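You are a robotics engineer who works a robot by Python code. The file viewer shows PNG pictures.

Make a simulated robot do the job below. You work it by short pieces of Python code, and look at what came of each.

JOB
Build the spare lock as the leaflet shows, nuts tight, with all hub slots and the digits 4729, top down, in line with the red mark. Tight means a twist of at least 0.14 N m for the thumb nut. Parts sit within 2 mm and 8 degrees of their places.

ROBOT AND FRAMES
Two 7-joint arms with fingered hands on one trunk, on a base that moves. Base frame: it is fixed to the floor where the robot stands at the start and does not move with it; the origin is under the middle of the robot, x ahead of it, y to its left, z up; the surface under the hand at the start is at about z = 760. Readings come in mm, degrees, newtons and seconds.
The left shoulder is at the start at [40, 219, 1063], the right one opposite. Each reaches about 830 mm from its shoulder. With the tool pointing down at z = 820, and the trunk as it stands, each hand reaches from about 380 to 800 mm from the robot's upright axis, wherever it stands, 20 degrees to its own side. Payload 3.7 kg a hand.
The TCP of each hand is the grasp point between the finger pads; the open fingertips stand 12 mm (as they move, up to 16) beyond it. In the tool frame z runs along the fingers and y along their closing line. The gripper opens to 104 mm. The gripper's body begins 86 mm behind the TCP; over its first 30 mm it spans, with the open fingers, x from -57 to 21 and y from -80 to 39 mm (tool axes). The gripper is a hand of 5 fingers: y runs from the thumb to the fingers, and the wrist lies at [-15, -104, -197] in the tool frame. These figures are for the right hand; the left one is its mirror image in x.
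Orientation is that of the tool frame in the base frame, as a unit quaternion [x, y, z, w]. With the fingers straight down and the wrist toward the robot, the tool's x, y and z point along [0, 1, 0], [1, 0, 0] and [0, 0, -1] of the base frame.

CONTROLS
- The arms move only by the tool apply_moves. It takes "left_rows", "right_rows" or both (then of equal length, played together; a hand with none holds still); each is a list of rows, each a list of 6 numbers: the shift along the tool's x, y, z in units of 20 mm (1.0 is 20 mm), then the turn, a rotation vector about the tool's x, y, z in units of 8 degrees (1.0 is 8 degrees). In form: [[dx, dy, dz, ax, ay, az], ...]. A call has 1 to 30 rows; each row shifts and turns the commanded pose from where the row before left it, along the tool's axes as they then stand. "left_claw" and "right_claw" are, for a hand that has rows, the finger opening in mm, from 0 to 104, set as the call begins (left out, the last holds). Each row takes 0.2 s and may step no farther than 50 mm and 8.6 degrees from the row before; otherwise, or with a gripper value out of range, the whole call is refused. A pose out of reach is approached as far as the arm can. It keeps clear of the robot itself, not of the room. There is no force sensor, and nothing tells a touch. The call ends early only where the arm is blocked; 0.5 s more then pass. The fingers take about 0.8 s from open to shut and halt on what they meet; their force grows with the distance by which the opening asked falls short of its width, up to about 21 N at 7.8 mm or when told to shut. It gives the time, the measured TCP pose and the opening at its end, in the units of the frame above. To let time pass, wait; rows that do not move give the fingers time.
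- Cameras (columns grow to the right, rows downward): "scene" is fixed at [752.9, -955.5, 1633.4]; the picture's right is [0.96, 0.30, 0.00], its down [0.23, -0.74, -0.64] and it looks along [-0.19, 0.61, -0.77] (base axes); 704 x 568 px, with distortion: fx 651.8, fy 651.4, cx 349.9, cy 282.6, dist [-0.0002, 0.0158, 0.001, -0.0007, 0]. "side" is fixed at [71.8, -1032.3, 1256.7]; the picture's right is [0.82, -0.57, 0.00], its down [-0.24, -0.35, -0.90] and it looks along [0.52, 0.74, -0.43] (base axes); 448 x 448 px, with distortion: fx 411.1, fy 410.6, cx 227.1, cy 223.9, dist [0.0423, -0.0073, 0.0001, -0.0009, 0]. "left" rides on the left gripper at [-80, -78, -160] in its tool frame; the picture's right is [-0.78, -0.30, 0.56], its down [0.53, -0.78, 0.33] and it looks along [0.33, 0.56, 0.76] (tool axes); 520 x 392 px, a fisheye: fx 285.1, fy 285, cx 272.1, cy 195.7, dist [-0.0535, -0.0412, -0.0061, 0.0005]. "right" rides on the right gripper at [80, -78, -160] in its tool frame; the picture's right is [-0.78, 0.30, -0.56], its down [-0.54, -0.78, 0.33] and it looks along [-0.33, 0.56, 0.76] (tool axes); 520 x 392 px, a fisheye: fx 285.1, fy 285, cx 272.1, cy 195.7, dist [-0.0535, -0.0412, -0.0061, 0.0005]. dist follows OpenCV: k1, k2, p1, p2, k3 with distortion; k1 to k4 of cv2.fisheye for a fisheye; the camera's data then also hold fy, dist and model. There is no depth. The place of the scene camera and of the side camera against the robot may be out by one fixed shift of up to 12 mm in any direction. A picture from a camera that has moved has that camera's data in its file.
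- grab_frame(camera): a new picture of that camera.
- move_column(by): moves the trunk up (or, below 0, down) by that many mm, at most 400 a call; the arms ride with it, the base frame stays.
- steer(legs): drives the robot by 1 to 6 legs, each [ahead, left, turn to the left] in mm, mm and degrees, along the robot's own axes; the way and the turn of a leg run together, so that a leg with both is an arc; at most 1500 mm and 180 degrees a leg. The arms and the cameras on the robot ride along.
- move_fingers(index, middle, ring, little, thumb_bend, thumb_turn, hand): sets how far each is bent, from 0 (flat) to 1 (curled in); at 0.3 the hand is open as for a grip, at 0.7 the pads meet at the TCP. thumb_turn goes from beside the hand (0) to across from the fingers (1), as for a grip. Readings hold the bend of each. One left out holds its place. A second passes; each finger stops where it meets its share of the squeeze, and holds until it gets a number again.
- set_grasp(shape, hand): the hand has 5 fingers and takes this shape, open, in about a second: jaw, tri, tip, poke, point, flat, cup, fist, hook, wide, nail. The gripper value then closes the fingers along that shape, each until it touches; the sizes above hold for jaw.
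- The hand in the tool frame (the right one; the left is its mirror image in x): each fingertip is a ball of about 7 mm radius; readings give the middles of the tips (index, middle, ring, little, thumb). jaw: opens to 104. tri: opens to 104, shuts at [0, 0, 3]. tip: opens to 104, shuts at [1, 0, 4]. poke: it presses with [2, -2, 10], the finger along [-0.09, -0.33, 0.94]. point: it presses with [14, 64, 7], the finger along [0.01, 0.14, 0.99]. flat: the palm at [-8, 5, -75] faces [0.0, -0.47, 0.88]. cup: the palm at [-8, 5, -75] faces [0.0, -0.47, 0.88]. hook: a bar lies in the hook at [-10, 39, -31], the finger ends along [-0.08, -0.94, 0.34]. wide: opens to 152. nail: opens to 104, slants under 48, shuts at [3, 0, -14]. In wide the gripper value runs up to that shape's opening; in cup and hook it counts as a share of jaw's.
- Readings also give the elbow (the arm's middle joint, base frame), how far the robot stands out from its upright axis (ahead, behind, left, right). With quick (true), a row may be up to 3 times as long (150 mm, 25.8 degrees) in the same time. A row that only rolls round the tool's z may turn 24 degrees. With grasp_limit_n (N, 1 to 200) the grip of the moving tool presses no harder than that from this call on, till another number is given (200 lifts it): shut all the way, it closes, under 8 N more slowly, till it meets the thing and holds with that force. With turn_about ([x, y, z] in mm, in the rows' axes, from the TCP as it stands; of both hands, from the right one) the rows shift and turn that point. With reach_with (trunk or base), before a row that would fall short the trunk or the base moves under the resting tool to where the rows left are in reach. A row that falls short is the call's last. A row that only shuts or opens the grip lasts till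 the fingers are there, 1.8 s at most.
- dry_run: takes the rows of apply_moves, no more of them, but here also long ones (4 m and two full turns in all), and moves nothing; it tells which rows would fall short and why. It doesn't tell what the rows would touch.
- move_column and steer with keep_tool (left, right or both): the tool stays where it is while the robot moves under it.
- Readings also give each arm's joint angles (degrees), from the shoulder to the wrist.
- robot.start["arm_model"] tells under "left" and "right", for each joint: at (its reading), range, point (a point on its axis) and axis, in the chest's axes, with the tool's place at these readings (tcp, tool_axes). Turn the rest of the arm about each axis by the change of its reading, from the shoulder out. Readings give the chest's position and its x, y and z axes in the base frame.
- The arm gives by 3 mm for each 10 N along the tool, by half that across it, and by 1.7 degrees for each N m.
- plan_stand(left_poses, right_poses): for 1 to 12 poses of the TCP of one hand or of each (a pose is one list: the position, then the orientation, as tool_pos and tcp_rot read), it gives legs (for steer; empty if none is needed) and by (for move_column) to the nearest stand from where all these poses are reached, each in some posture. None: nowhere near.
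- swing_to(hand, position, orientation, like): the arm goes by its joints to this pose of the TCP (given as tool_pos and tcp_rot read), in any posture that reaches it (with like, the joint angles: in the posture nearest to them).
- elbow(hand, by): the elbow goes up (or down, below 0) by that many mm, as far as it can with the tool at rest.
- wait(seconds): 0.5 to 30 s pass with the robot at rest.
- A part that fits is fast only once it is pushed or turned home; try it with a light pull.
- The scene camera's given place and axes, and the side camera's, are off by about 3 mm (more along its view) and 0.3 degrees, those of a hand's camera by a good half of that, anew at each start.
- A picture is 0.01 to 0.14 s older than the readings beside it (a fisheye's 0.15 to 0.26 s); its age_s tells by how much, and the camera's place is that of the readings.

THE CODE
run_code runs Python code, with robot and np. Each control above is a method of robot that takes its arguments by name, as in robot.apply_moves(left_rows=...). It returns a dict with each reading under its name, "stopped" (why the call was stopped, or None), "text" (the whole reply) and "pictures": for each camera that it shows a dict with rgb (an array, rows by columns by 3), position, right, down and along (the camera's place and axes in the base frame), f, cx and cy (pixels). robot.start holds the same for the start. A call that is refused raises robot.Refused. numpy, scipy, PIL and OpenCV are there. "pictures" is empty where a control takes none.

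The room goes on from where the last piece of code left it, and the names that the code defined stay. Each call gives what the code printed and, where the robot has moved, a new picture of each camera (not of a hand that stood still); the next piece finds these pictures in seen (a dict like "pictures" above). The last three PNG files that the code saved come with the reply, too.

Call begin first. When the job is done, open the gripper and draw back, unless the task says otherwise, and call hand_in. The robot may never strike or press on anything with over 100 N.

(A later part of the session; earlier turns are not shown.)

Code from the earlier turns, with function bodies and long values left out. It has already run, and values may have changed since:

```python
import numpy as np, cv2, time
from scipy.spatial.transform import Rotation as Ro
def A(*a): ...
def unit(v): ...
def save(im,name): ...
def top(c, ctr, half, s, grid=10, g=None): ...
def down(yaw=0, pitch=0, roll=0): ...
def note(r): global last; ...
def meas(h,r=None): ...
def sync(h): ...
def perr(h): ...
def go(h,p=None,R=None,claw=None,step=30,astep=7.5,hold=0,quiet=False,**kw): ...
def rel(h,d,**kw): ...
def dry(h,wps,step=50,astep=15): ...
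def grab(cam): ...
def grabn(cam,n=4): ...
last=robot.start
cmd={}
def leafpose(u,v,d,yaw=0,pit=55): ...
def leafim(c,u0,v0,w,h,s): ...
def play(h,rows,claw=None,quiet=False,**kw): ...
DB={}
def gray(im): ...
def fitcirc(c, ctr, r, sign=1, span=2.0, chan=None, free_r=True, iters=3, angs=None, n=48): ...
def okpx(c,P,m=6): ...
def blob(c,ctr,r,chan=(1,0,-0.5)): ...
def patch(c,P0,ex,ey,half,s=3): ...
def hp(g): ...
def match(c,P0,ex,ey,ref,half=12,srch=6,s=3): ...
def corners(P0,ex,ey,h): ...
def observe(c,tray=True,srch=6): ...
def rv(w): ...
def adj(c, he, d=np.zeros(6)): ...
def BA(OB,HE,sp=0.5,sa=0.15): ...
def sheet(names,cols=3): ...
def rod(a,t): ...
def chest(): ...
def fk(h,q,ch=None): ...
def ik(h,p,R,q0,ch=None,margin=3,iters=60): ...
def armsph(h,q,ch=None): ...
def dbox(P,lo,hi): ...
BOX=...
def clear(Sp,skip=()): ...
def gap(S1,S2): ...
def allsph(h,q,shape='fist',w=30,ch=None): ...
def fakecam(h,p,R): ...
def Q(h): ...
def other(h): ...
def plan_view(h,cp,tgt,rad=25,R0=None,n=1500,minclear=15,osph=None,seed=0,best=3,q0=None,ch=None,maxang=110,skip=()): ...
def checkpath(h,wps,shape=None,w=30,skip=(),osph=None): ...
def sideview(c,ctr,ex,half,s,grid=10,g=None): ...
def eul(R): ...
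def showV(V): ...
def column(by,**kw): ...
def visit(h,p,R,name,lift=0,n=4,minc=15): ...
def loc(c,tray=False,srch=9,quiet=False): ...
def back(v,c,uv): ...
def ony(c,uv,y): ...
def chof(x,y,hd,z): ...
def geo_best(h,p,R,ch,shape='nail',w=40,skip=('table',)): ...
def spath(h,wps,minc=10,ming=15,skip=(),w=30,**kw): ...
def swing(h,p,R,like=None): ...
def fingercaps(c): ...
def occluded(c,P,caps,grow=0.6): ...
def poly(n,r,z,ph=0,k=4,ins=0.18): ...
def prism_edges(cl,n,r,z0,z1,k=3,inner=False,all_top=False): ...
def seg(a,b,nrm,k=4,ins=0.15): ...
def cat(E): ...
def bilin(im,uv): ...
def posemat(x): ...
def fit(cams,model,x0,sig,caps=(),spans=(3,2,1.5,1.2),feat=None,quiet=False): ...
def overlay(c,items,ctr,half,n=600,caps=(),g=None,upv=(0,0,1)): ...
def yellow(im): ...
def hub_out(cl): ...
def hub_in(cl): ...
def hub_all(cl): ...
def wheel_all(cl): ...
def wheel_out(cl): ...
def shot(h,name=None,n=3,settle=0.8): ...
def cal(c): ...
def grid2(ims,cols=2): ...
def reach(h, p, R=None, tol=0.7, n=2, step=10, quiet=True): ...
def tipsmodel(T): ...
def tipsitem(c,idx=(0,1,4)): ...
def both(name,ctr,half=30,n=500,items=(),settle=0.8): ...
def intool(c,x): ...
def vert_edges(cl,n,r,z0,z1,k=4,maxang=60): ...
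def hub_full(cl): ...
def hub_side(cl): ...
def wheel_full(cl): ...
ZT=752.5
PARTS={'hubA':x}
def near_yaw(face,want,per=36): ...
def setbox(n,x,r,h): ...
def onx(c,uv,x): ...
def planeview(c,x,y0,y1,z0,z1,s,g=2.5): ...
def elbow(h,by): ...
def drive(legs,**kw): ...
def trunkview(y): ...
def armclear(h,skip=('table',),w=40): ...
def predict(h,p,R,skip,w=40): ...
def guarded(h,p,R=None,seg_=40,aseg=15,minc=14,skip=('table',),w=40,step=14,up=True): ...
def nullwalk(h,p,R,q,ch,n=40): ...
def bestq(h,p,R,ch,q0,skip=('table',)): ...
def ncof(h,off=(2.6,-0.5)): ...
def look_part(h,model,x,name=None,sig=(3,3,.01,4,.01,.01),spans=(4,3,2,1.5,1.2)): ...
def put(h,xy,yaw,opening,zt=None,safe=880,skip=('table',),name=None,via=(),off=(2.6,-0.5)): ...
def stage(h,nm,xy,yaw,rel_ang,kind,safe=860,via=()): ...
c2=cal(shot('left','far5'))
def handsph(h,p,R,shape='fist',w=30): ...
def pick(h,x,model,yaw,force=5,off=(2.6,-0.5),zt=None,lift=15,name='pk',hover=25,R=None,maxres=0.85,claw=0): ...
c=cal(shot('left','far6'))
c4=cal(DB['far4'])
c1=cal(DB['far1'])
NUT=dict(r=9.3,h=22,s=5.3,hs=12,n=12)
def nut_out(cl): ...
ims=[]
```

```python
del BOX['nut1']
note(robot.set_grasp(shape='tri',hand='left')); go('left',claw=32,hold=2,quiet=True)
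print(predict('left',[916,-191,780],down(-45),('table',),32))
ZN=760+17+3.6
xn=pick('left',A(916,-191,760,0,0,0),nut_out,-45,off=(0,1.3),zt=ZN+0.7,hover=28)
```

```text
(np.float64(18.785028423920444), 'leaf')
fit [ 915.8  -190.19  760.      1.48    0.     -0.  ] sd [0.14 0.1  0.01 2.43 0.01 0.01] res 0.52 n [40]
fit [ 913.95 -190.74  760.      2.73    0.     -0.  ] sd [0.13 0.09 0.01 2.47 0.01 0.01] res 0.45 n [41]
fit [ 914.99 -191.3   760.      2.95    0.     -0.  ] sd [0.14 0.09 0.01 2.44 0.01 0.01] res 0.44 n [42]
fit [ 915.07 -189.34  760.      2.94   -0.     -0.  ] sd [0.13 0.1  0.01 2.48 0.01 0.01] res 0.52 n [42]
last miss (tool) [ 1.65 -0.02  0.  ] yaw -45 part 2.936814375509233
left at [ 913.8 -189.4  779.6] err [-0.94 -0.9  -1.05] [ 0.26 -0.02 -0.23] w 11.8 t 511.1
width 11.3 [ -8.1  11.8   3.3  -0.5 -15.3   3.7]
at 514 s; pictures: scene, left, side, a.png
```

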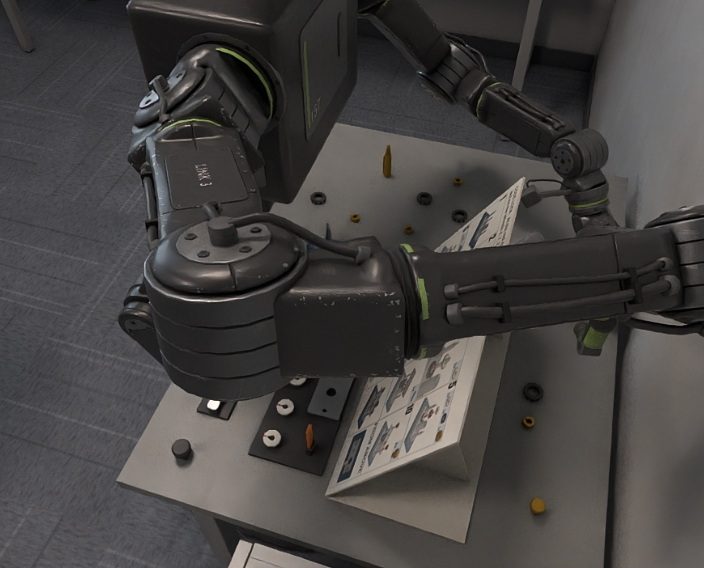

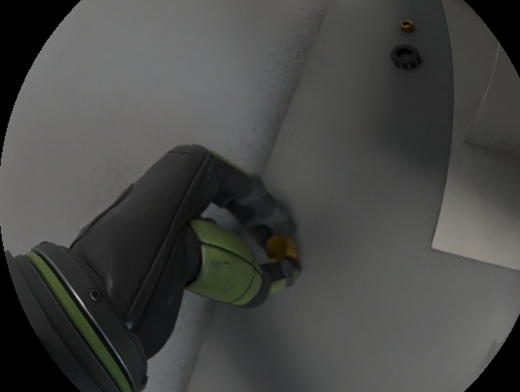

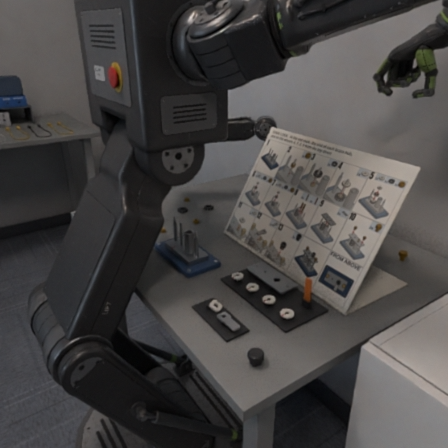

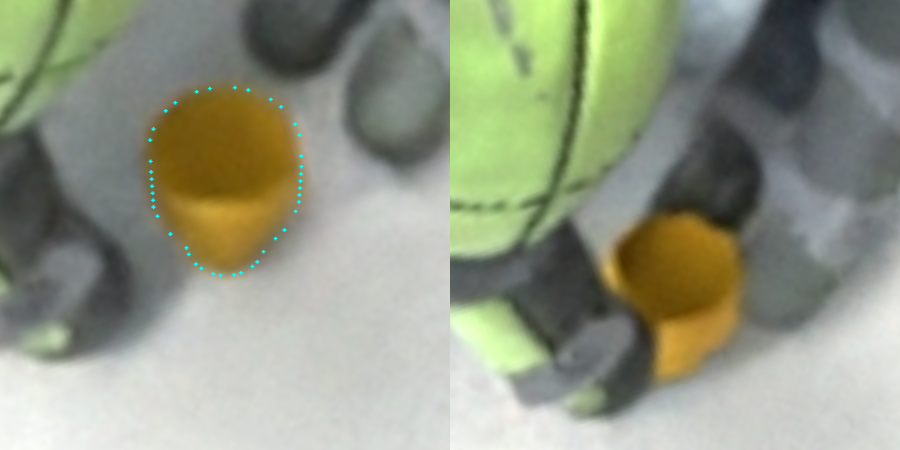

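```python
c=cal(DB['pk4']); p0=c['tool'][0]+c['tool'][1]@A(0,0,20)
x=fit([c],nut_out,[*p0,0,0,0],[2,2,1,.01,5,5],caps=fingercaps(c)); print(intool(c,x))
save(overlay(c,[(nut_out,x)],x[:3]+A(0,0,12),22,500,fingercaps(c)),'a.png')
c=put('left',[590,105],0,32,zt=780.0,safe=830,via=[([880,-60,830],down(-30)),([720,100,830],down(0))],off=(0,0),name='st_n1')
x=fit([c],nut_out,[590,105,760,0,0,0],[3,3,.01,.01,.01,.01],caps=fingercaps(c)); PARTS['nut1']=x; setbox('nut1',x,10,23)
save(overlay(c,[(nut_out,x)],x[:3]+A(0,0,12),22,500,fingercaps(c)),'b.png')
```

```text
fit [ 912.98 -187.51  775.31   -0.      5.17    2.6 ] sd [0.63 0.45 0.93 0.01 1.46 1.78] res 0.50 n [25]
(array([ 0.36,  0.19, 20.19]), array([45.25,  5.33,  1.68]))
Traceback (most recent call last):
  File "code73", line 5, in <module>
    c=put('left',[590,105],0,32,zt=780.0,safe=830,via=[([880,-60,830],down(-30)),([720,100,830],down(0))],off=(0,0),name='st_n1')
  File "code57", line 24, in put
    spath(h,[(A(*cmd[h][0][:2],max(safe,cmd[h][0][2])),None)]+list(via)+[(A(*p[:2],safe),R),(p+A(0,0,25),R)],skip=skip,step=22,w=opening)
    ~~~~~^^^^^^^^^^^^^^^^^^^^^^^^^^^^^^^^^^^^^^^^^^^^^^^^^^^^^^^^^^^^^^^^^^^^^^^^^^^^^^^^^^^^^^^^^^^^^^^^^^^^^^^^^^^^^^^^^^^^^^^^^^^^^^^^
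  File "code32", line 5, in spath
    if 'every row' not in t or cl_<minc or gp<ming: raise RuntimeError('path refused: '+t)
                                                    ^^^^^^^^^^^^^^^^^^^^^^^^^^^^^^^^^^^^^^
RuntimeError: path refused: clear -0 leaf, gap 276; every row is in reach
at 514 s; pictures: scene, side, a.png
```

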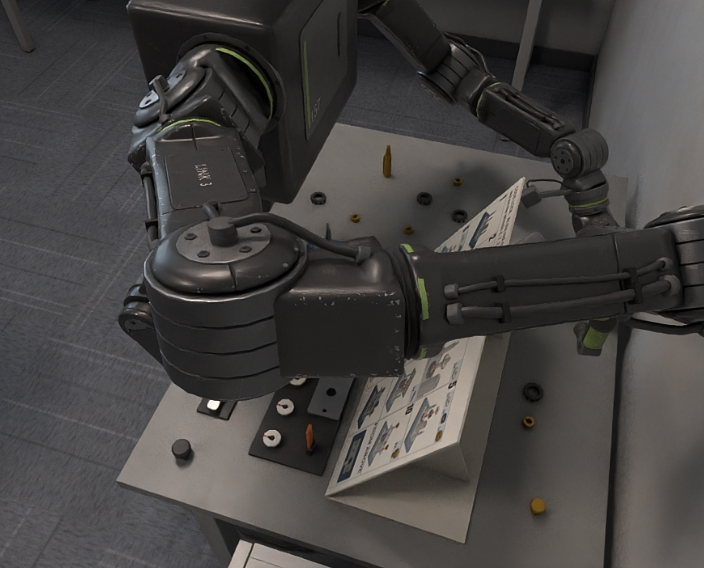

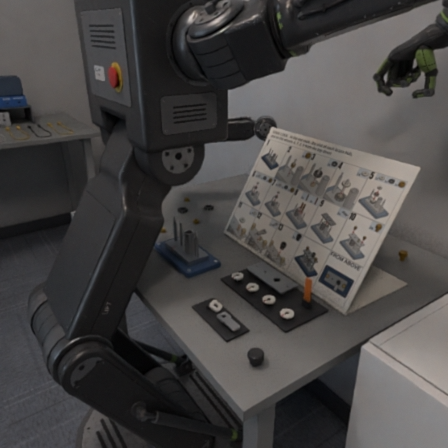

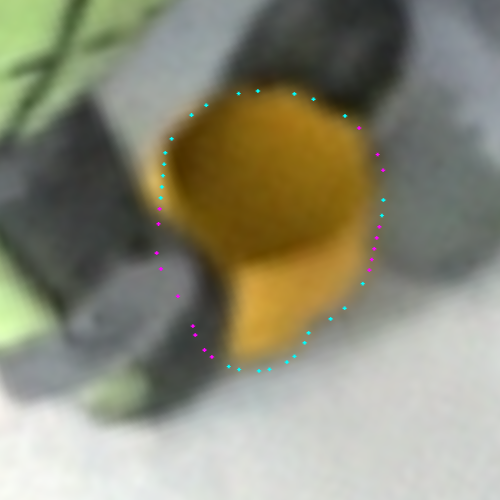

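```python
spath('left',[([905,-100,797],None)],minc=8,skip=('table',),step=12)
c=put('left',[590,105],0,32,zt=780.0,safe=830,via=[([880,-60,830],down(-30)),([720,100,830],down(0))],off=(0,0),name='st_n1')
x=fit([c],nut_out,[590,105,760,0,0,0],[3,3,.01,.01,.01,.01],caps=fingercaps(c)); PARTS['nut1']=x; setbox('nut1',x,10,23)
save(overlay(c,[(nut_out,x)],x[:3]+A(0,0,12),22,500,fingercaps(c)),'b.png')
```

```text
clear 23 leaf, gap 309; every row is in reach
left at [903.6 -98.6 796.8] err [-1.4  1.4 -0.2] [ 0.15 -0.06 -0.23] w 11.3 t 516.2
clear 49 wall, gap 318; every row is in reach
left at [588.6 103.4 806.7] err [-1.4 -1.6  1.7] [ 0.    0.   -0.32] w 11.3 t 521.4
left at [588.6 104.  780.3] err [-2.18 -0.69  2.03] [ 0.08 -0.08 -0.32] w 11.3 t 525.8
fit [590.47 103.14 760.    -0.     0.    -0.  ] sd [0.13 0.13 0.01 0.01 0.01 0.01] res 0.62 n [39]
at 530 s; pictures: scene, left, side, b.png
```

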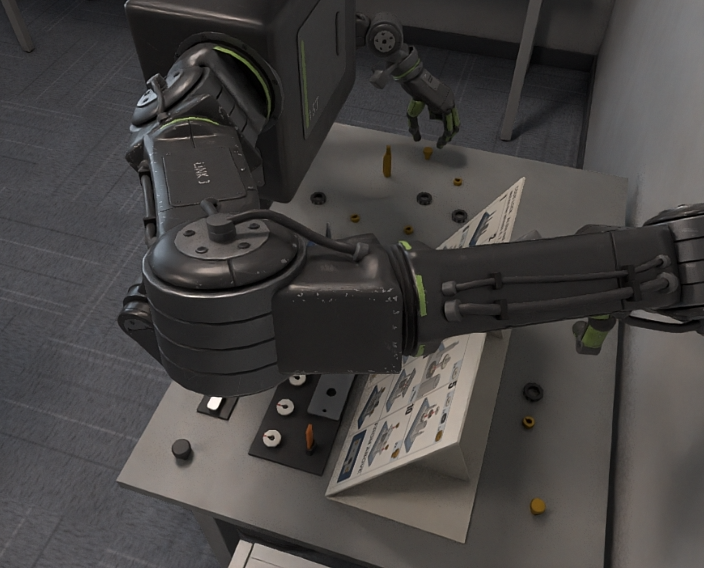

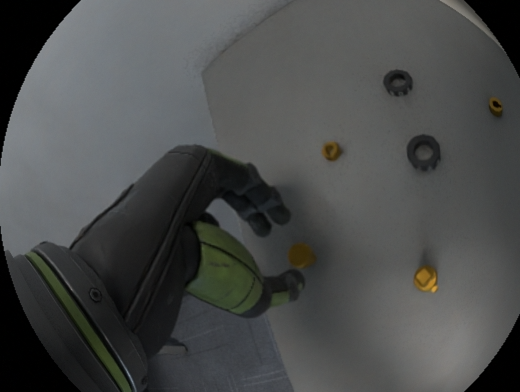

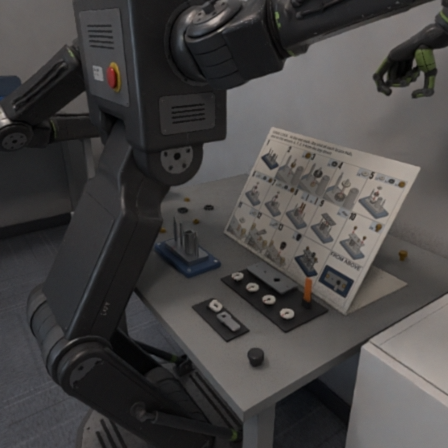

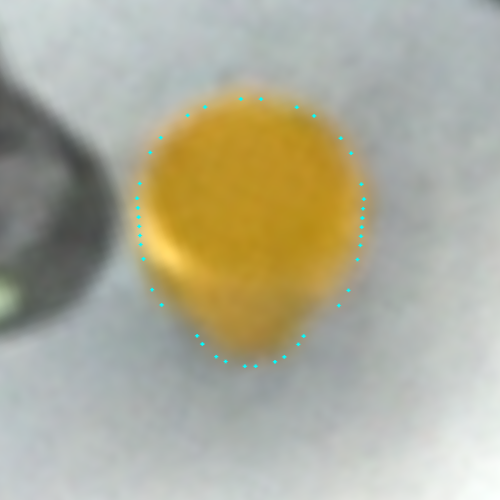

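```python
save(np.hstack([top(c,[526,21,z],14,18,grid=5) for z in (833,790)]),'a.png')
spath('left',[(cmd['left'][0]+A(0,0,30),None),([700,250,900],down(10))],w=32)
drive([[-32,-30,0]])
drive([[0,0,20]])
print(meas('right')[0],Q('right'),last['right_elbow'],armclear('right'))
```

```text
clear 31 nut1, gap 318; every row is in reach
left at [700.  249.8 899.2] err [-0.  -0.2 -0.8] [-0.07 -0.09 -0.18] w 32.1 t 532.2
robot [ 374.6 -299.4   -0.1] chest [378.6, -298.1, 1229.4]
robot [ 380.2 -297.2   19.9] chest [378.4, -297.8, 1229.4]
[ 877.7 -382.2 1119.3] [ 122.5   55.8 -120.6   89.3  143.5  -77.4  -76.7] [735.6, -669.5, 1324.8] (np.float64(17.22734313253659), 'wall')
at 538 s; pictures: scene, right, left, side, a.png
```

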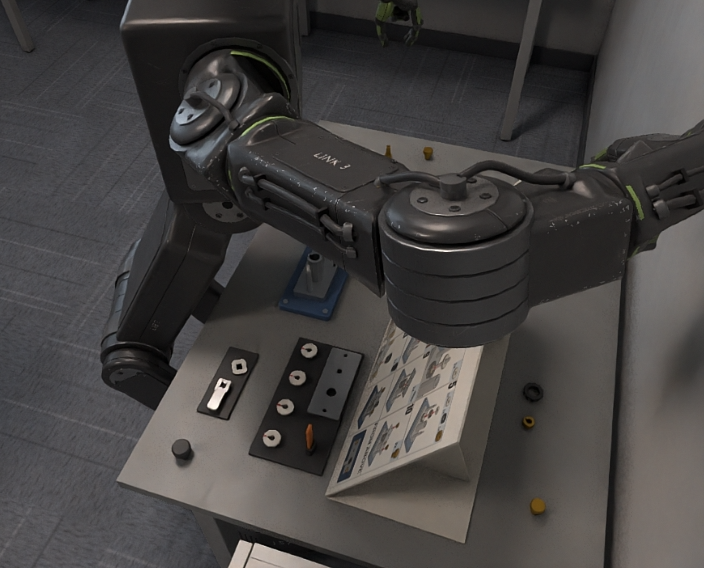

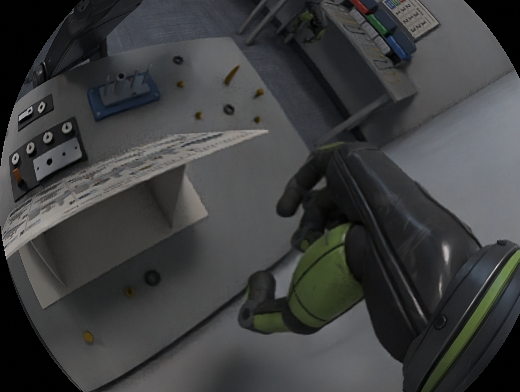

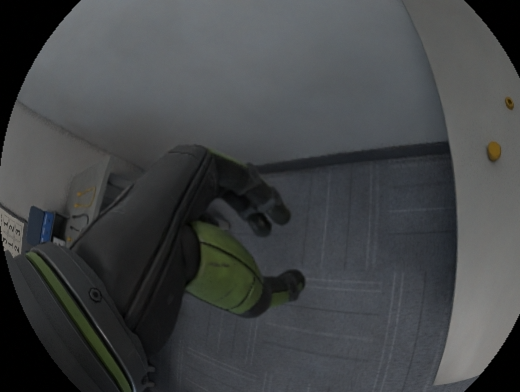

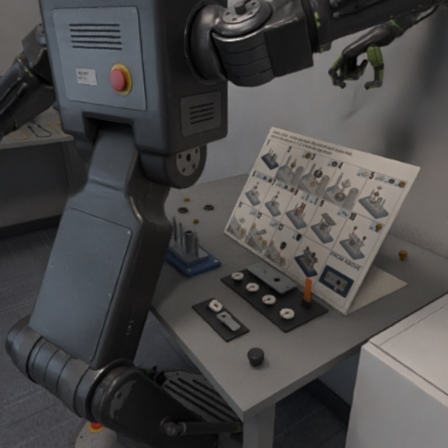

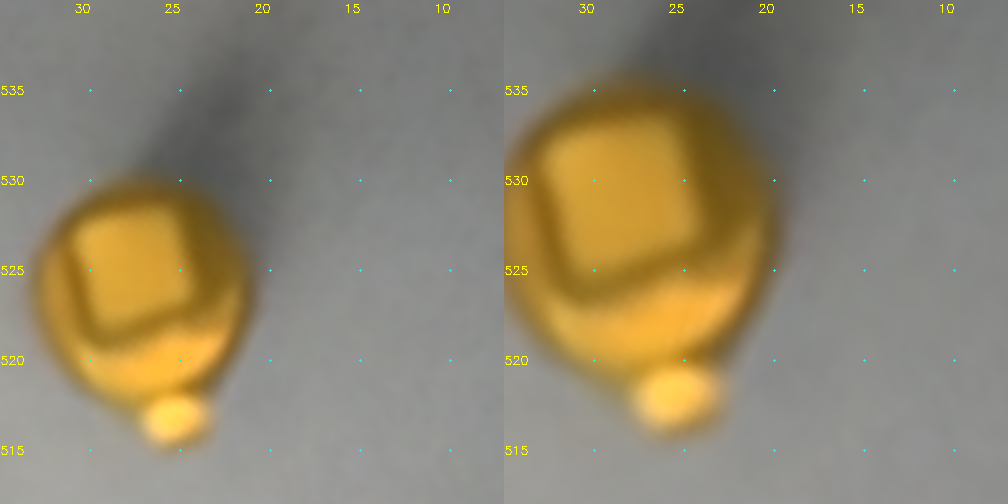

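```python
BOX['pin']=([515,17,760],[535,37,835])
guarded('right',[864,-385,1100],down(118),up=False)
elbow('right',200)
guarded('right',[864,-385,850],down(118),seg_=36)
```

```text
[ 864.8 -384.8 1099.7] elbow [728.8, -684.9, 1308.4] clear 34 wall pred 33
[ 120.2   59.3 -118.6   94.8  139.8  -74.1  -72.8]
right elbow None [ 135.2   52.2 -142.2   94.8  153.5  -67.5  -83.5] [718.0, -663.8, 1364.0] [ 1.   0.6 -0.2]
[ 863.9 -385.  1064.1] elbow [722.8, -674.9, 1336.0] clear 34 wall pred 33
[ 863.7 -384.1 1029.2] elbow [734.4, -676.3, 1312.7] clear 34 wall pred 33
[ 865.1 -385.7  994.1] elbow [740.5, -676.0, 1286.7] clear 33 wall pred 33
[ 863.7 -386.9  957. ] elbow [745.8, -675.8, 1260.8] clear 33 wall pred 33
[ 862.2 -384.5  923.5] elbow [748.6, -672.4, 1239.6] clear 34 wall pred 33
[ 862.9 -385.6  886. ] elbow [766.9, -642.1, 1266.1] clear 32 leaf pred 31
[ 863.6 -385.8  851.7] elbow [777.5, -627.6, 1248.5] clear 20 leaf pred 20
[  97.7   47.9 -139.8   86.2  153.3  -44.  -104.7]
at 550 s; pictures: scene, right, side
```

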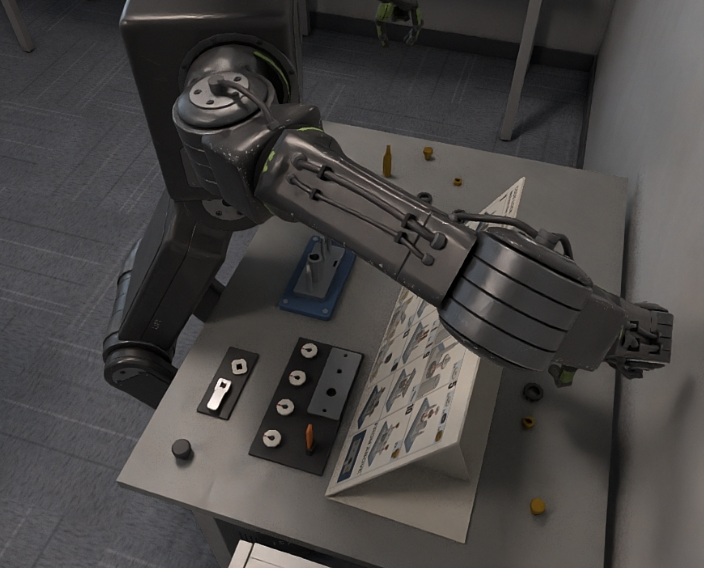

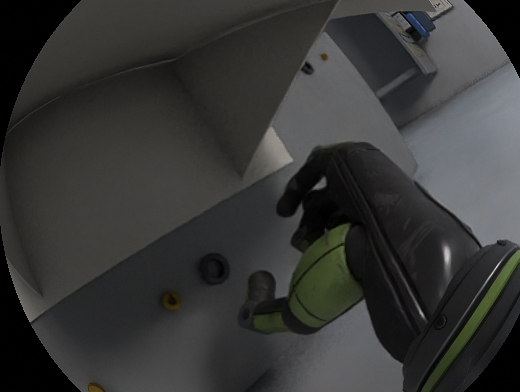

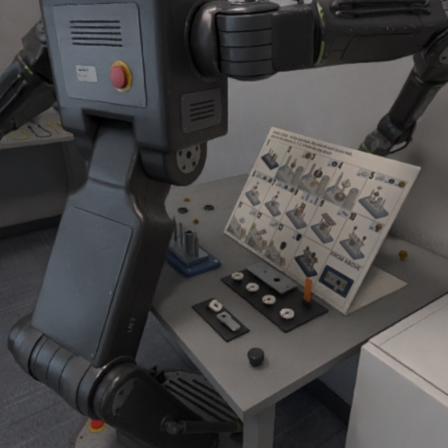

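```python
c=cal(shot('right','hid0'))
print('strut',ony(c,(243,178),-300),ony(c,(300,65),-300),ony(c,(335,3),-300))
guarded('right',[864,-385,800],down(118),seg_=25)
c=cal(shot('right','hid1'))
for a in range(0,36,6):
    x=fit([c],wheel_all,[866,-388,760,a,0,0],[3,3,.01,3,.01,.01],caps=fingercaps(c),quiet=True); print(a,x,'%.2f'%fit.res)
save(np.hstack([top(k,[866,-410,768],45,8,grid=10) for k in (cal(DB['hid0']),c)]),'a.png')
```

```text
strut [ 808.88 -300.    762.63] [ 766.32 -300.    902.65] [ 748.56 -300.    961.84]
[ 862.6 -386.6  836. ] elbow [778.5, -624.6, 1234.7] clear 20 leaf pred 23
[ 863.7 -386.   818.2] elbow [781.9, -610.5, 1228.7] clear 28 leaf pred 31
[ 862.8 -384.7  801.5] elbow [782.6, -609.2, 1212.0] clear 34 strut pred 33
[  90.4   44.8 -138.9   80.5  157.2  -42.  -110.5]
0 [ 866.58 -388.62  760.      1.48    0.      0.  ] 0.45
6 [ 866.62 -388.63  760.      4.04    0.      0.  ] 0.47
12 [ 866.65 -388.56  760.      7.46   -0.     -0.  ] 0.50
18 [ 866.55 -388.43  760.     16.77   -0.      0.  ] 0.58
24 [ 866.45 -388.42  760.     24.72   -0.      0.  ] 0.57
30 [ 866.47 -388.67  760.     33.89    0.      0.  ] 0.47
at 556 s; pictures: scene, right, side, a.png
```

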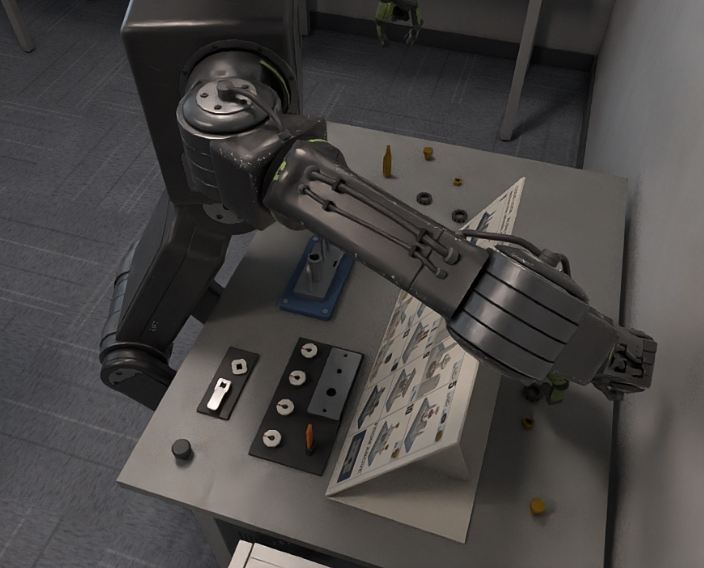

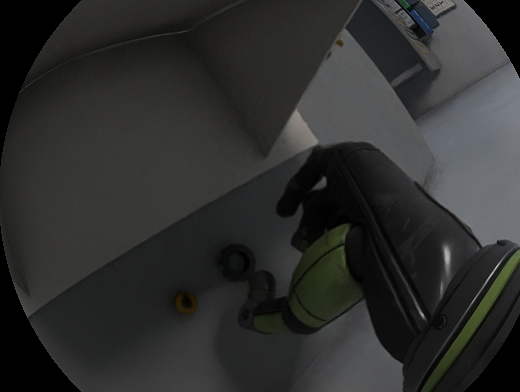

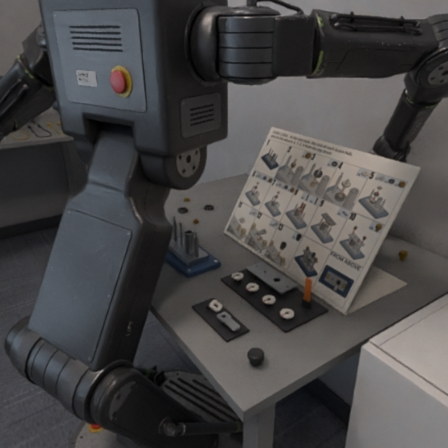

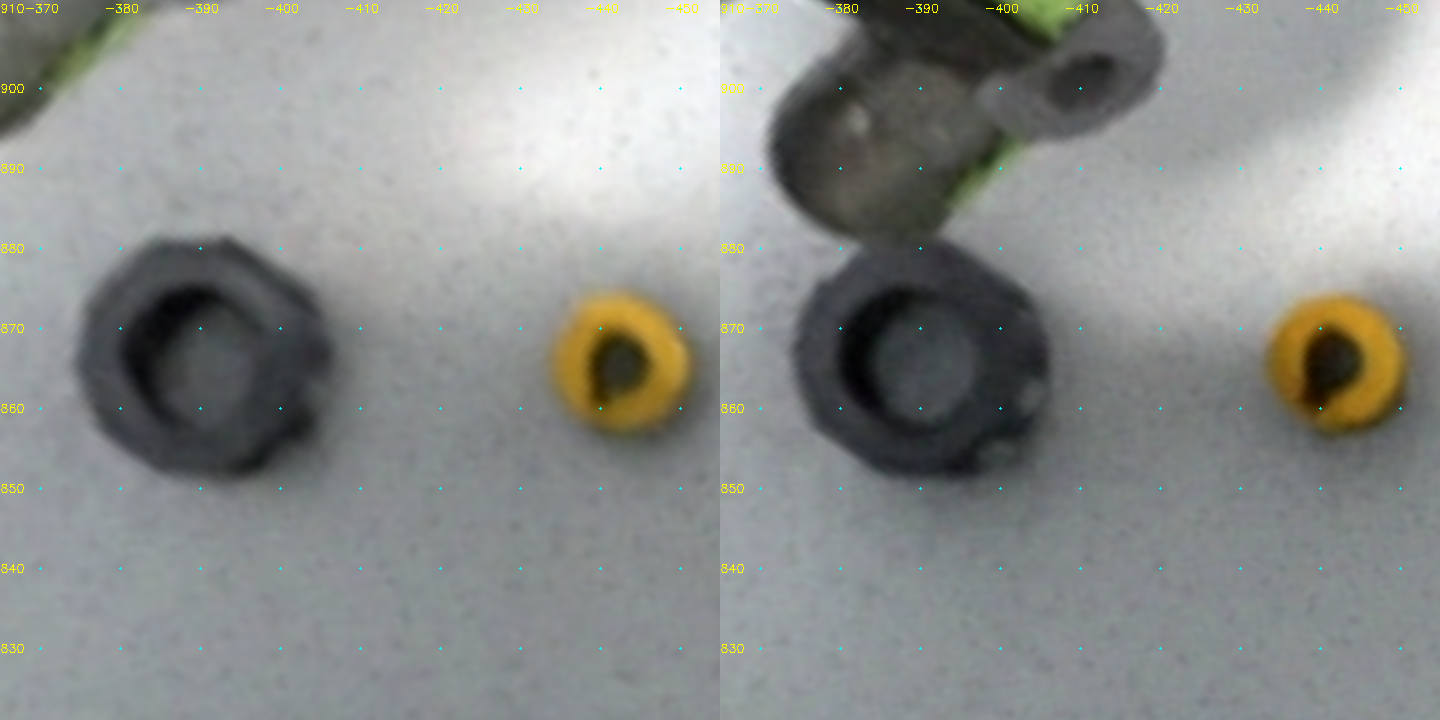

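```python
setbox('hubD',[865.7,-441.5],8,8)
R=down(117); p=A(866.6,-388.6,777)-R@ncof('right')
guarded('right',p,R,seg_=25,minc=5)
print(predict('right',p-A(0,0,25),R,('table',)),predict('right',p-A(0,0,25),R,('table','hubD')))
if predict('right',p-A(0,0,25),R,('table','hubD'))[0]>15:
    xw=pick('right',A(866.6,-388.6,760,1,0,0),wheel_all,117)
    print(armclear('right'),Q('right'))
```

```text
[ 868.3 -387.5  777.2] elbow [779.8, -613.4, 1185.9] clear 23 hubD pred 23
[  84.    44.9 -133.3   76.2  154.2  -42.6 -109.9]
(np.float64(6.307340868068696), 'hubD') (np.float64(24.385872825388674), 'strutfoot')
fit [ 865.05 -387.23  760.      0.64    0.     -0.  ] sd [0.08 0.09 0.01 1.47 0.01 0.01] res 0.56 n [74]
fit [ 866.73 -388.5   760.      0.62    0.     -0.  ] sd [0.08 0.11 0.01 1.5  0.01 0.01] res 0.52 n [55]
fit [ 865.87 -389.71  760.      1.14    0.     -0.  ] sd [0.07 0.09 0.01 1.36 0.01 0.01] res 0.49 n [67]
fit [ 865.53 -388.1   760.      2.97    0.     -0.  ] sd [0.07 0.09 0.01 1.28 0.01 0.01] res 0.54 n [68]
last miss (tool) [-0.4   1.84  0.  ] yaw 117 part 2.9656744620716697
right at [ 867.9 -386.1  753.1] err [-2.22 -0.06  2.83] [-0.19  0.31 -0.18] w 30.4 t 564.4
width 23.6 [  1.6  18.4 -13.7   2.  -21.3 -14.8]
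(np.float64(12.845027281021892), 'hubD') [  72.2   47.7 -115.4   73.3  138.4  -46.8 -102.3]
at 568 s; pictures: scene, right, side, a.png
```

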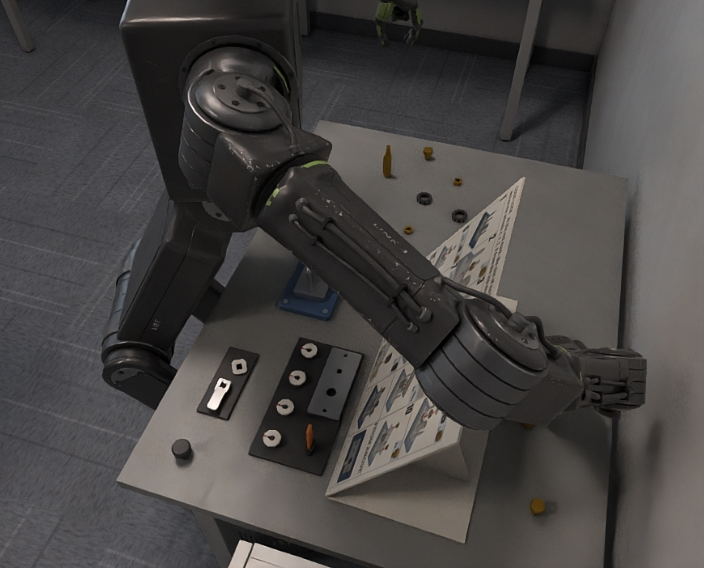

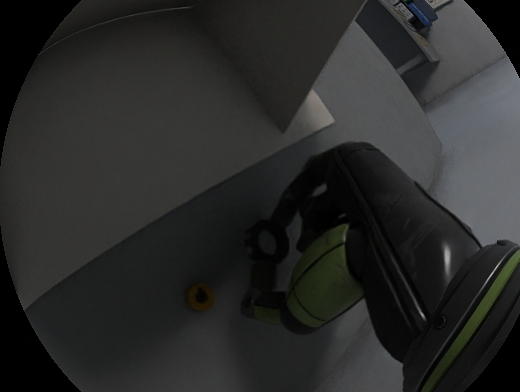

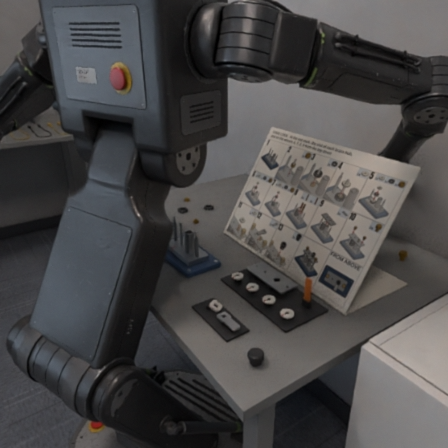

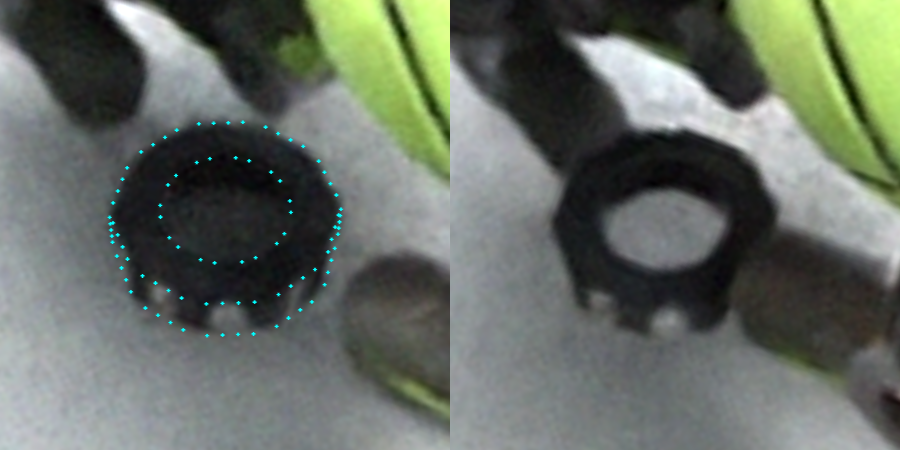

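```python
print(clear(armsph('right',Q('right'))))
elbow('right',100)
guarded('right',[868,-387,1085],down(117),seg_=45,minc=10,step=15)
print(last['right_width'])
for wps in ([([760,-330,1085],down(70)),([680,-150,1060],down(20)),([670,-120,900],down(10)),([690,-125,780],down(10))],
            [([800,-200,1085],down(70)),([770,-30,1060],down(40)),([770,-30,780],down(40))]):
    print(checkpath('right',wps,w=30))
```

```text
(np.float64(17.282969621776587), 'leaf')
right elbow None [  82.8   41.6 -137.1   72.6  161.6  -41.5 -115.9] [786.9, -597.1, 1189.2] [-2.02 -1.06 -0.37]
[ 868.6 -387.2  805.9] elbow [773.5, -624.7, 1201.9] clear 31 wall pred 29
[ 869.  -385.5  845.3] elbow [770.5, -639.9, 1229.0] clear 21 leaf pred 24
[ 868.5 -388.7  885.5] elbow [758.4, -664.9, 1232.5] clear 32 wall pred 29
[ 869.  -389.1  924.9] elbow [751.1, -674.6, 1240.3] clear 31 wall pred 29
[ 868.2 -387.3  966.3] elbow [741.0, -680.8, 1254.0] clear 32 wall pred 30
[ 868.5 -387.7 1005.1] elbow [736.4, -686.3, 1259.4] clear 31 wall pred 30
[ 868.  -386.5 1046.3] elbow [734.1, -686.1, 1282.2] clear 32 wall pred 30
[ 868.8 -387.4 1085.1] elbow [732.7, -689.8, 1287.4] clear 33 wall pred 30
[ 113.6   61.1 -112.    95.   135.6  -74.1  -71. ]
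23.5
clear 21 leaf, gap 144; every row is in reach
clear 24 table, gap 227; every row is in reach
at 578 s; pictures: scene, right, side
```

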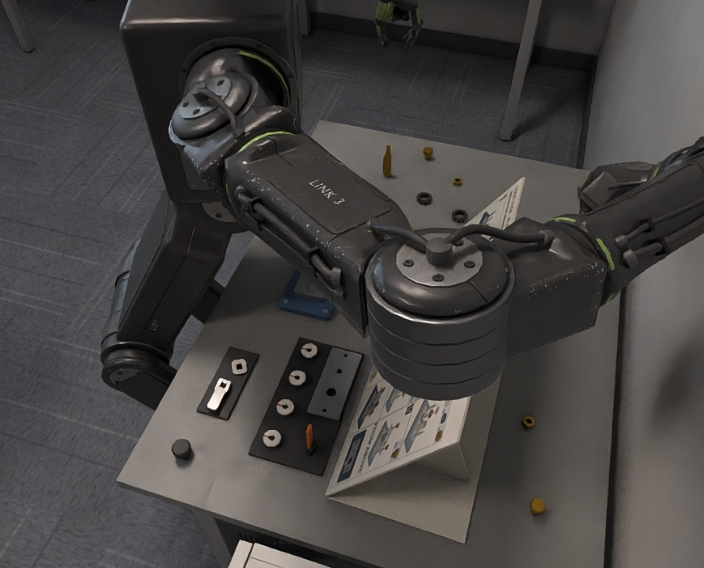

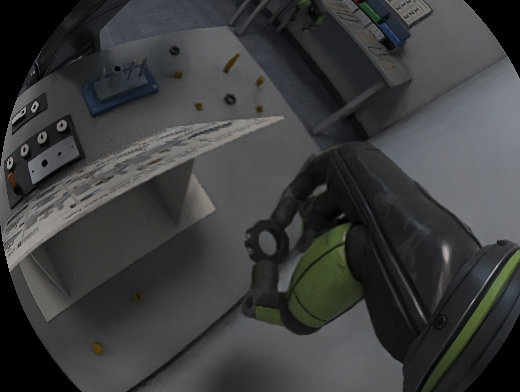

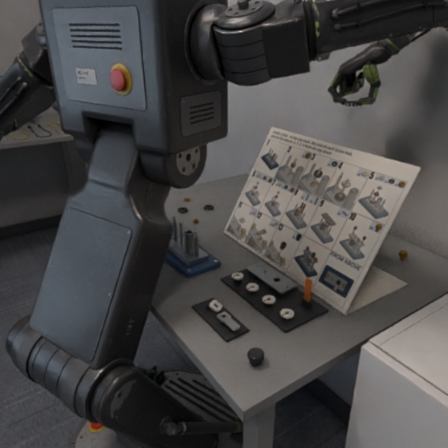

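```python
def guarded(h,p,R=None,seg_=40,aseg=15,minc=12,skip=('table',),w=40,step=14,up=True):
    p0,R0=cmd[h]; p=A(p); R=R0 if R is None else R; wv=Ro.from_matrix(R0.T@R).as_rotvec(degrees=True); worst=(999,'')
    n=int(max(1,np.ceil(np.linalg.norm(p-p0)/seg_),np.ceil(np.linalg.norm(wv)/aseg)))
    for k in range(1,n+1):
        pk=p0+(p-p0)*k/n; Rk=R0@rv(wv*k/n)
        q=ik(h,pk,Rk,Q(h),margin=0)
        if up and (q is None or clear(armsph(h,q),skip)[0]<55): note(robot.elbow(hand=h,by=100))
        pr=predict(h,pk,Rk,skip,w); t=dry(h,[(pk,Rk)])
        if pr[0]<minc or not t.startswith('every'): raise RuntimeError('guard %s %s %s'%(pk,pr,t[:250]))
        go(h,pk,Rk,step=step,quiet=True); worst=min(worst,armclear(h,skip,w))
    print(h,meas(h)[0],'worst %.0f %s'%worst,Q(h).round(),'w',last[h+'_width'])
def setdown(h,nm,xy,yaw,rel_ang,kind,zt=None,off=(2.6,-0.5),op=None):
    op=op or {'hub':26,'wheel':40,'nut':32}[kind]; model={'hub':hub_all,'wheel':wheel_all,'nut':nut_out}[kind]
    zt=ZT if zt is None else zt; R=down(yaw); p=A(*xy,zt)-R@ncof(h,off)
    reach(h,p+A(0,0,8),R,n=0); o=perr(h)[0][2]
    reach(h,p+A(0,0,3),n=0); o=(o+perr(h)[0][2])/2
    go(h,A(*cmd[h][0][:2],zt-o-0.3),step=2,hold=1); go(h,claw=op,hold=2,quiet=True); rel(h,[0,0,30],step=8,quiet=True)
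    c=cal(shot(h,'st_'+nm))
    x=fit([c],model,[*xy,760,yaw+rel_ang,0,0],[3,3,.01,6,.01,.01],caps=fingercaps(c))
    PARTS[nm]=x; setbox(nm,x,{'hub':8,'wheel':14,'nut':10}[kind],23 if kind=='nut' else 8)
    save(overlay(c,[(model,x)],x[:3],25,450),'b.png'); return x
guarded('right',[770,-300,1085],down(70),seg_=50,step=20,w=26)
guarded('right',[680,-130,1060],down(20),seg_=50,step=20,w=26)
guarded('right',[670,-115,900],down(10),seg_=50,step=20,w=26)
guarded('right',[690,-128,780],down(10),w=40,minc=8)
setdown('right','whD',[690,-128],10,-115,'wheel')
```

```text
right [ 770.3 -299.9 1084.3] worst 65 leaf [ 129.   59. -122.  134.   91.  -44.   24.] w 23.3
right [ 679.8 -129.4 1059.7] worst 61 leaf [ 123.    2. -108.  123.   77.  -78.  123.] w 23.6
right [ 669.6 -116.4  899.5] worst 52 leaf [  76.   -2. -106.  112.   42. -104.  125.] w 23.4
right [ 689.2 -129.4  778.9] worst 19 leaf [  83.  -13. -136.   99.   45.  -76.  145.] w 23.3
right at [ 691.1 -130.6  753.4] err [ 0.07 -1.33  0.97] [-0.42  0.21 -0.02] w 23.9 t 601.2
fit [ 688.84 -126.5   760.   -100.33    0.      0.  ] sd [0.08 0.07 0.01 1.44 0.01 0.01] res 0.51 n [81]
at 605 s; pictures: scene, right, side, b.png
```

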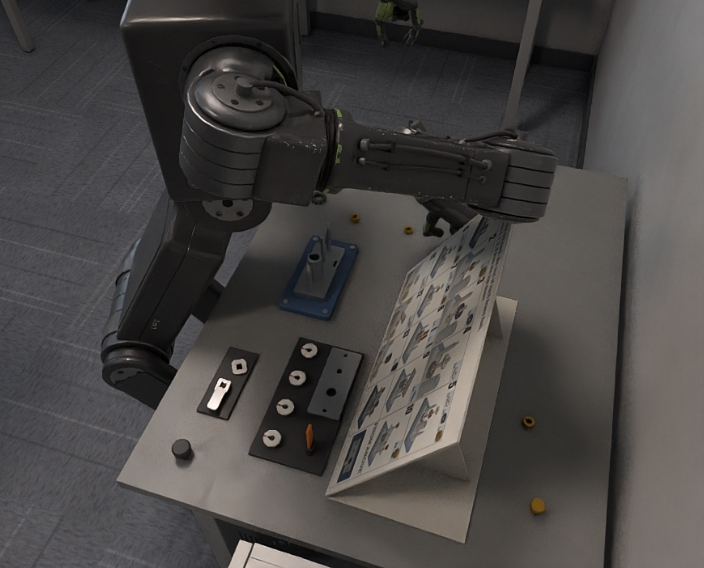

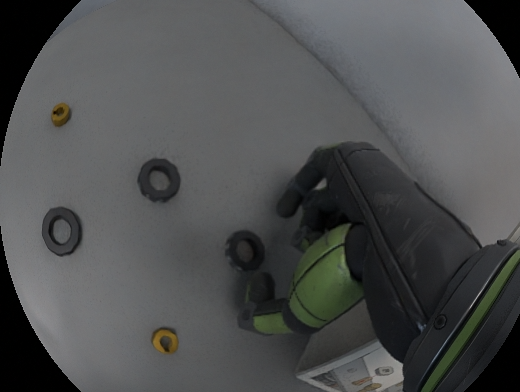

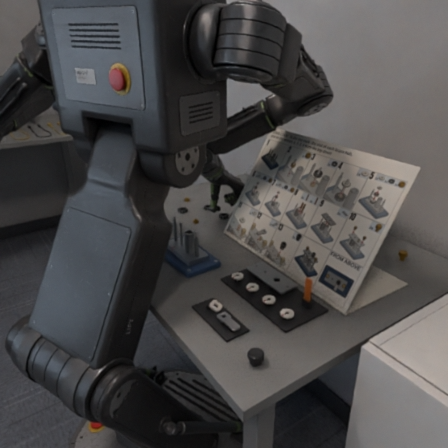

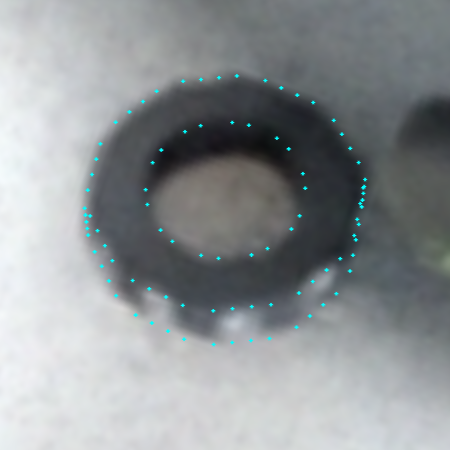

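```python
guarded('right',[670,-115,900],down(10),w=40,minc=8,step=20)
go('right',claw=26,hold=1,quiet=True)
guarded('right',[680,-130,1060],down(20),seg_=50,step=20,w=26)
guarded('right',[770,-300,1085],down(70),seg_=50,step=20,w=26)
guarded('right',[867,-440,1085],down(117),seg_=50,step=20,w=26)
del BOX['hubD']
guarded('right',[868,-440,780],down(117),seg_=36,w=26,minc=10)
def pick(h,x,model,yaw,force=5,off=(2.6,-0.5),zt=None,lift=15,name='pk',hover=25,R=None,maxres=0.85,claw=0,keepup=False):
    zt=ZT if zt is None else zt; x=A(x); off=ncof(h,off); R=down(yaw) if R is None else R
    def up():
        if keepup:
            note(robot.elbow(hand=h,by=100)); cl=clear(armsph(h,Q(h))); print('arm clear %.0f %s'%cl)
            if cl[0]<10: raise RuntimeError('arm')
    reach(h,A(*x[:2],zt+hover)-R@off,R,n=0); up()
    c,x=look_part(h,model,x,name+'0'); es=[]; os_=[]
    for k,dz in enumerate((12,6,3)):
        e=x[:3]-(c['tool'][0]+c['tool'][1]@off); es.append((cmd[h][0]+e)[:2]); os_.append(perr(h)[0][2])
        go(h,A(*np.mean(es[-2:],0),zt+dz-np.mean(os_[-2:])),step=5,quiet=True)
        if k==1: up()
        c,x=look_part(h,model,x,name+str(k+1),spans=(3,2,1.5,1.2))
    e=x[:3]-(c['tool'][0]+c['tool'][1]@off); e[2]=0; os_.append(perr(h)[0][2])
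    print('last miss (tool)',R.T@e,'yaw',yaw,'part',x[3]); ims=[overlay(c,[(model,x)],x[:3]+A(0,0,4),30,450,fingercaps(c))]
    if np.linalg.norm(e)>3 or fit.res>maxres: save(ims[0],'a.png'); raise RuntimeError('check')
    go(h,A(*(cmd[h][0]+0.4*e)[:2],zt-np.mean(os_[-3:])-0.7),step=2,hold=1,quiet=True)
    go(h,claw=claw,grasp_limit_n=force); note(robot.wait(seconds=0.6))
    rel(h,[0,0,lift],step=6,quiet=True)
    c=cal(shot(h,name+'4',settle=1.5)); print('width',last[h+'_width'],c['tips'][[0,4]].ravel())
    ims.append(overlay(c,[],c['tool'][0]+c['tool'][1]@(off+A(0,0,-12 if last[h+'_shape']=='nail' else 5)),30,450)); save(np.hstack(ims),'a.png')
    return x
print(clear(armsph('right',ik('right',A(868,-440,752),down(117),Q('right'),margin=0))))
```

```text
right [ 669.5 -115.   900.1] worst 26 leaf [  87.   -6. -114.  112.   51.  -94.  134.] w 41.5
right [ 680.7 -129.9 1060. ] worst 61 leaf [ 101.    6.  -93.  123.   66. -100.  116.] w 25.7
right [ 770.1 -300.8 1083. ] worst 60 leaf [101.  64. -90. 134.  86. -59.  24.] w 25.7
right [ 868.  -439.5 1086. ] worst 33 wall [ 94.  69. -86.  95. 127. -86. -70.] w 25.7
right [ 865.9 -441.6  780. ] worst 21 leaf [  86.   50. -137.   76.  157.  -46. -117.] w 25.7
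(np.float64(23.753740226805135), 'leaf')
at 637 s; pictures: scene, right, side
```

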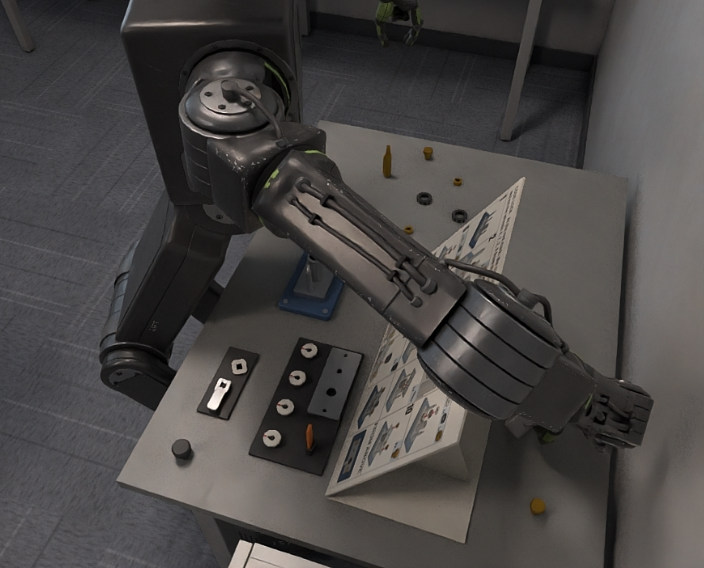

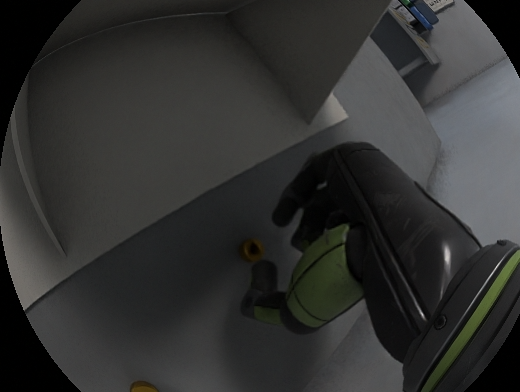

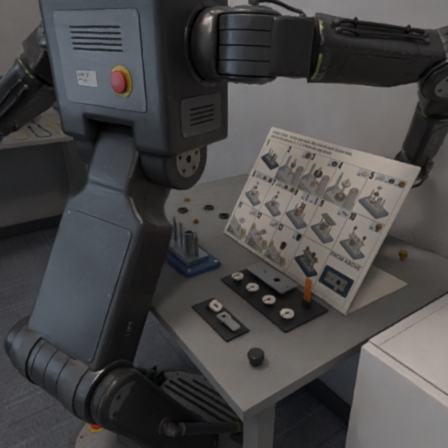

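```python
xh=pick('right',A(865.7,-441.5,760,145,0,0),hub_all,115,keepup=True)
if last['right_width']>8:
    guarded('right',[868,-438,1085],down(115),seg_=45,minc=10,step=15,w=14)
```

```text
arm clear 38 leaf
fit [ 864.9  -442.01  760.    149.41   -0.      0.  ] sd [0.09 0.1  0.01 1.85 0.01 0.01] res 0.54 n [64]
fit [ 864.95 -441.95  760.    149.92   -0.      0.  ] sd [0.08 0.09 0.01 2.33 0.01 0.01] res 0.54 n [58]
arm clear 28 leaf
fit [ 866.52 -441.51  760.    152.56   -0.      0.  ] sd [0.09 0.1  0.01 2.22 0.01 0.01] res 0.63 n [61]
fit [ 865.47 -440.05  760.    153.89   -0.      0.  ] sd [0.08 0.09 0.01 1.84 0.01 0.01] res 0.54 n [64]
last miss (tool) [-0.87  1.14  0.  ] yaw 115 part 153.8919483745149
right at [ 865.7 -439.   753.8] err [-3.42 -0.3   2.77] [-0.14  0.09  0.29] w 16.6 t 646.7
width 11.0 [  4.   11.8 -14.    2.5 -15.3 -15.1]
right [ 868.5 -438.5 1084.9] worst 18 leaf [ 114.   69. -111.   95.  134.  -79.  -73.] w 11.7
at 660 s; pictures: scene, right, side, a.png
```

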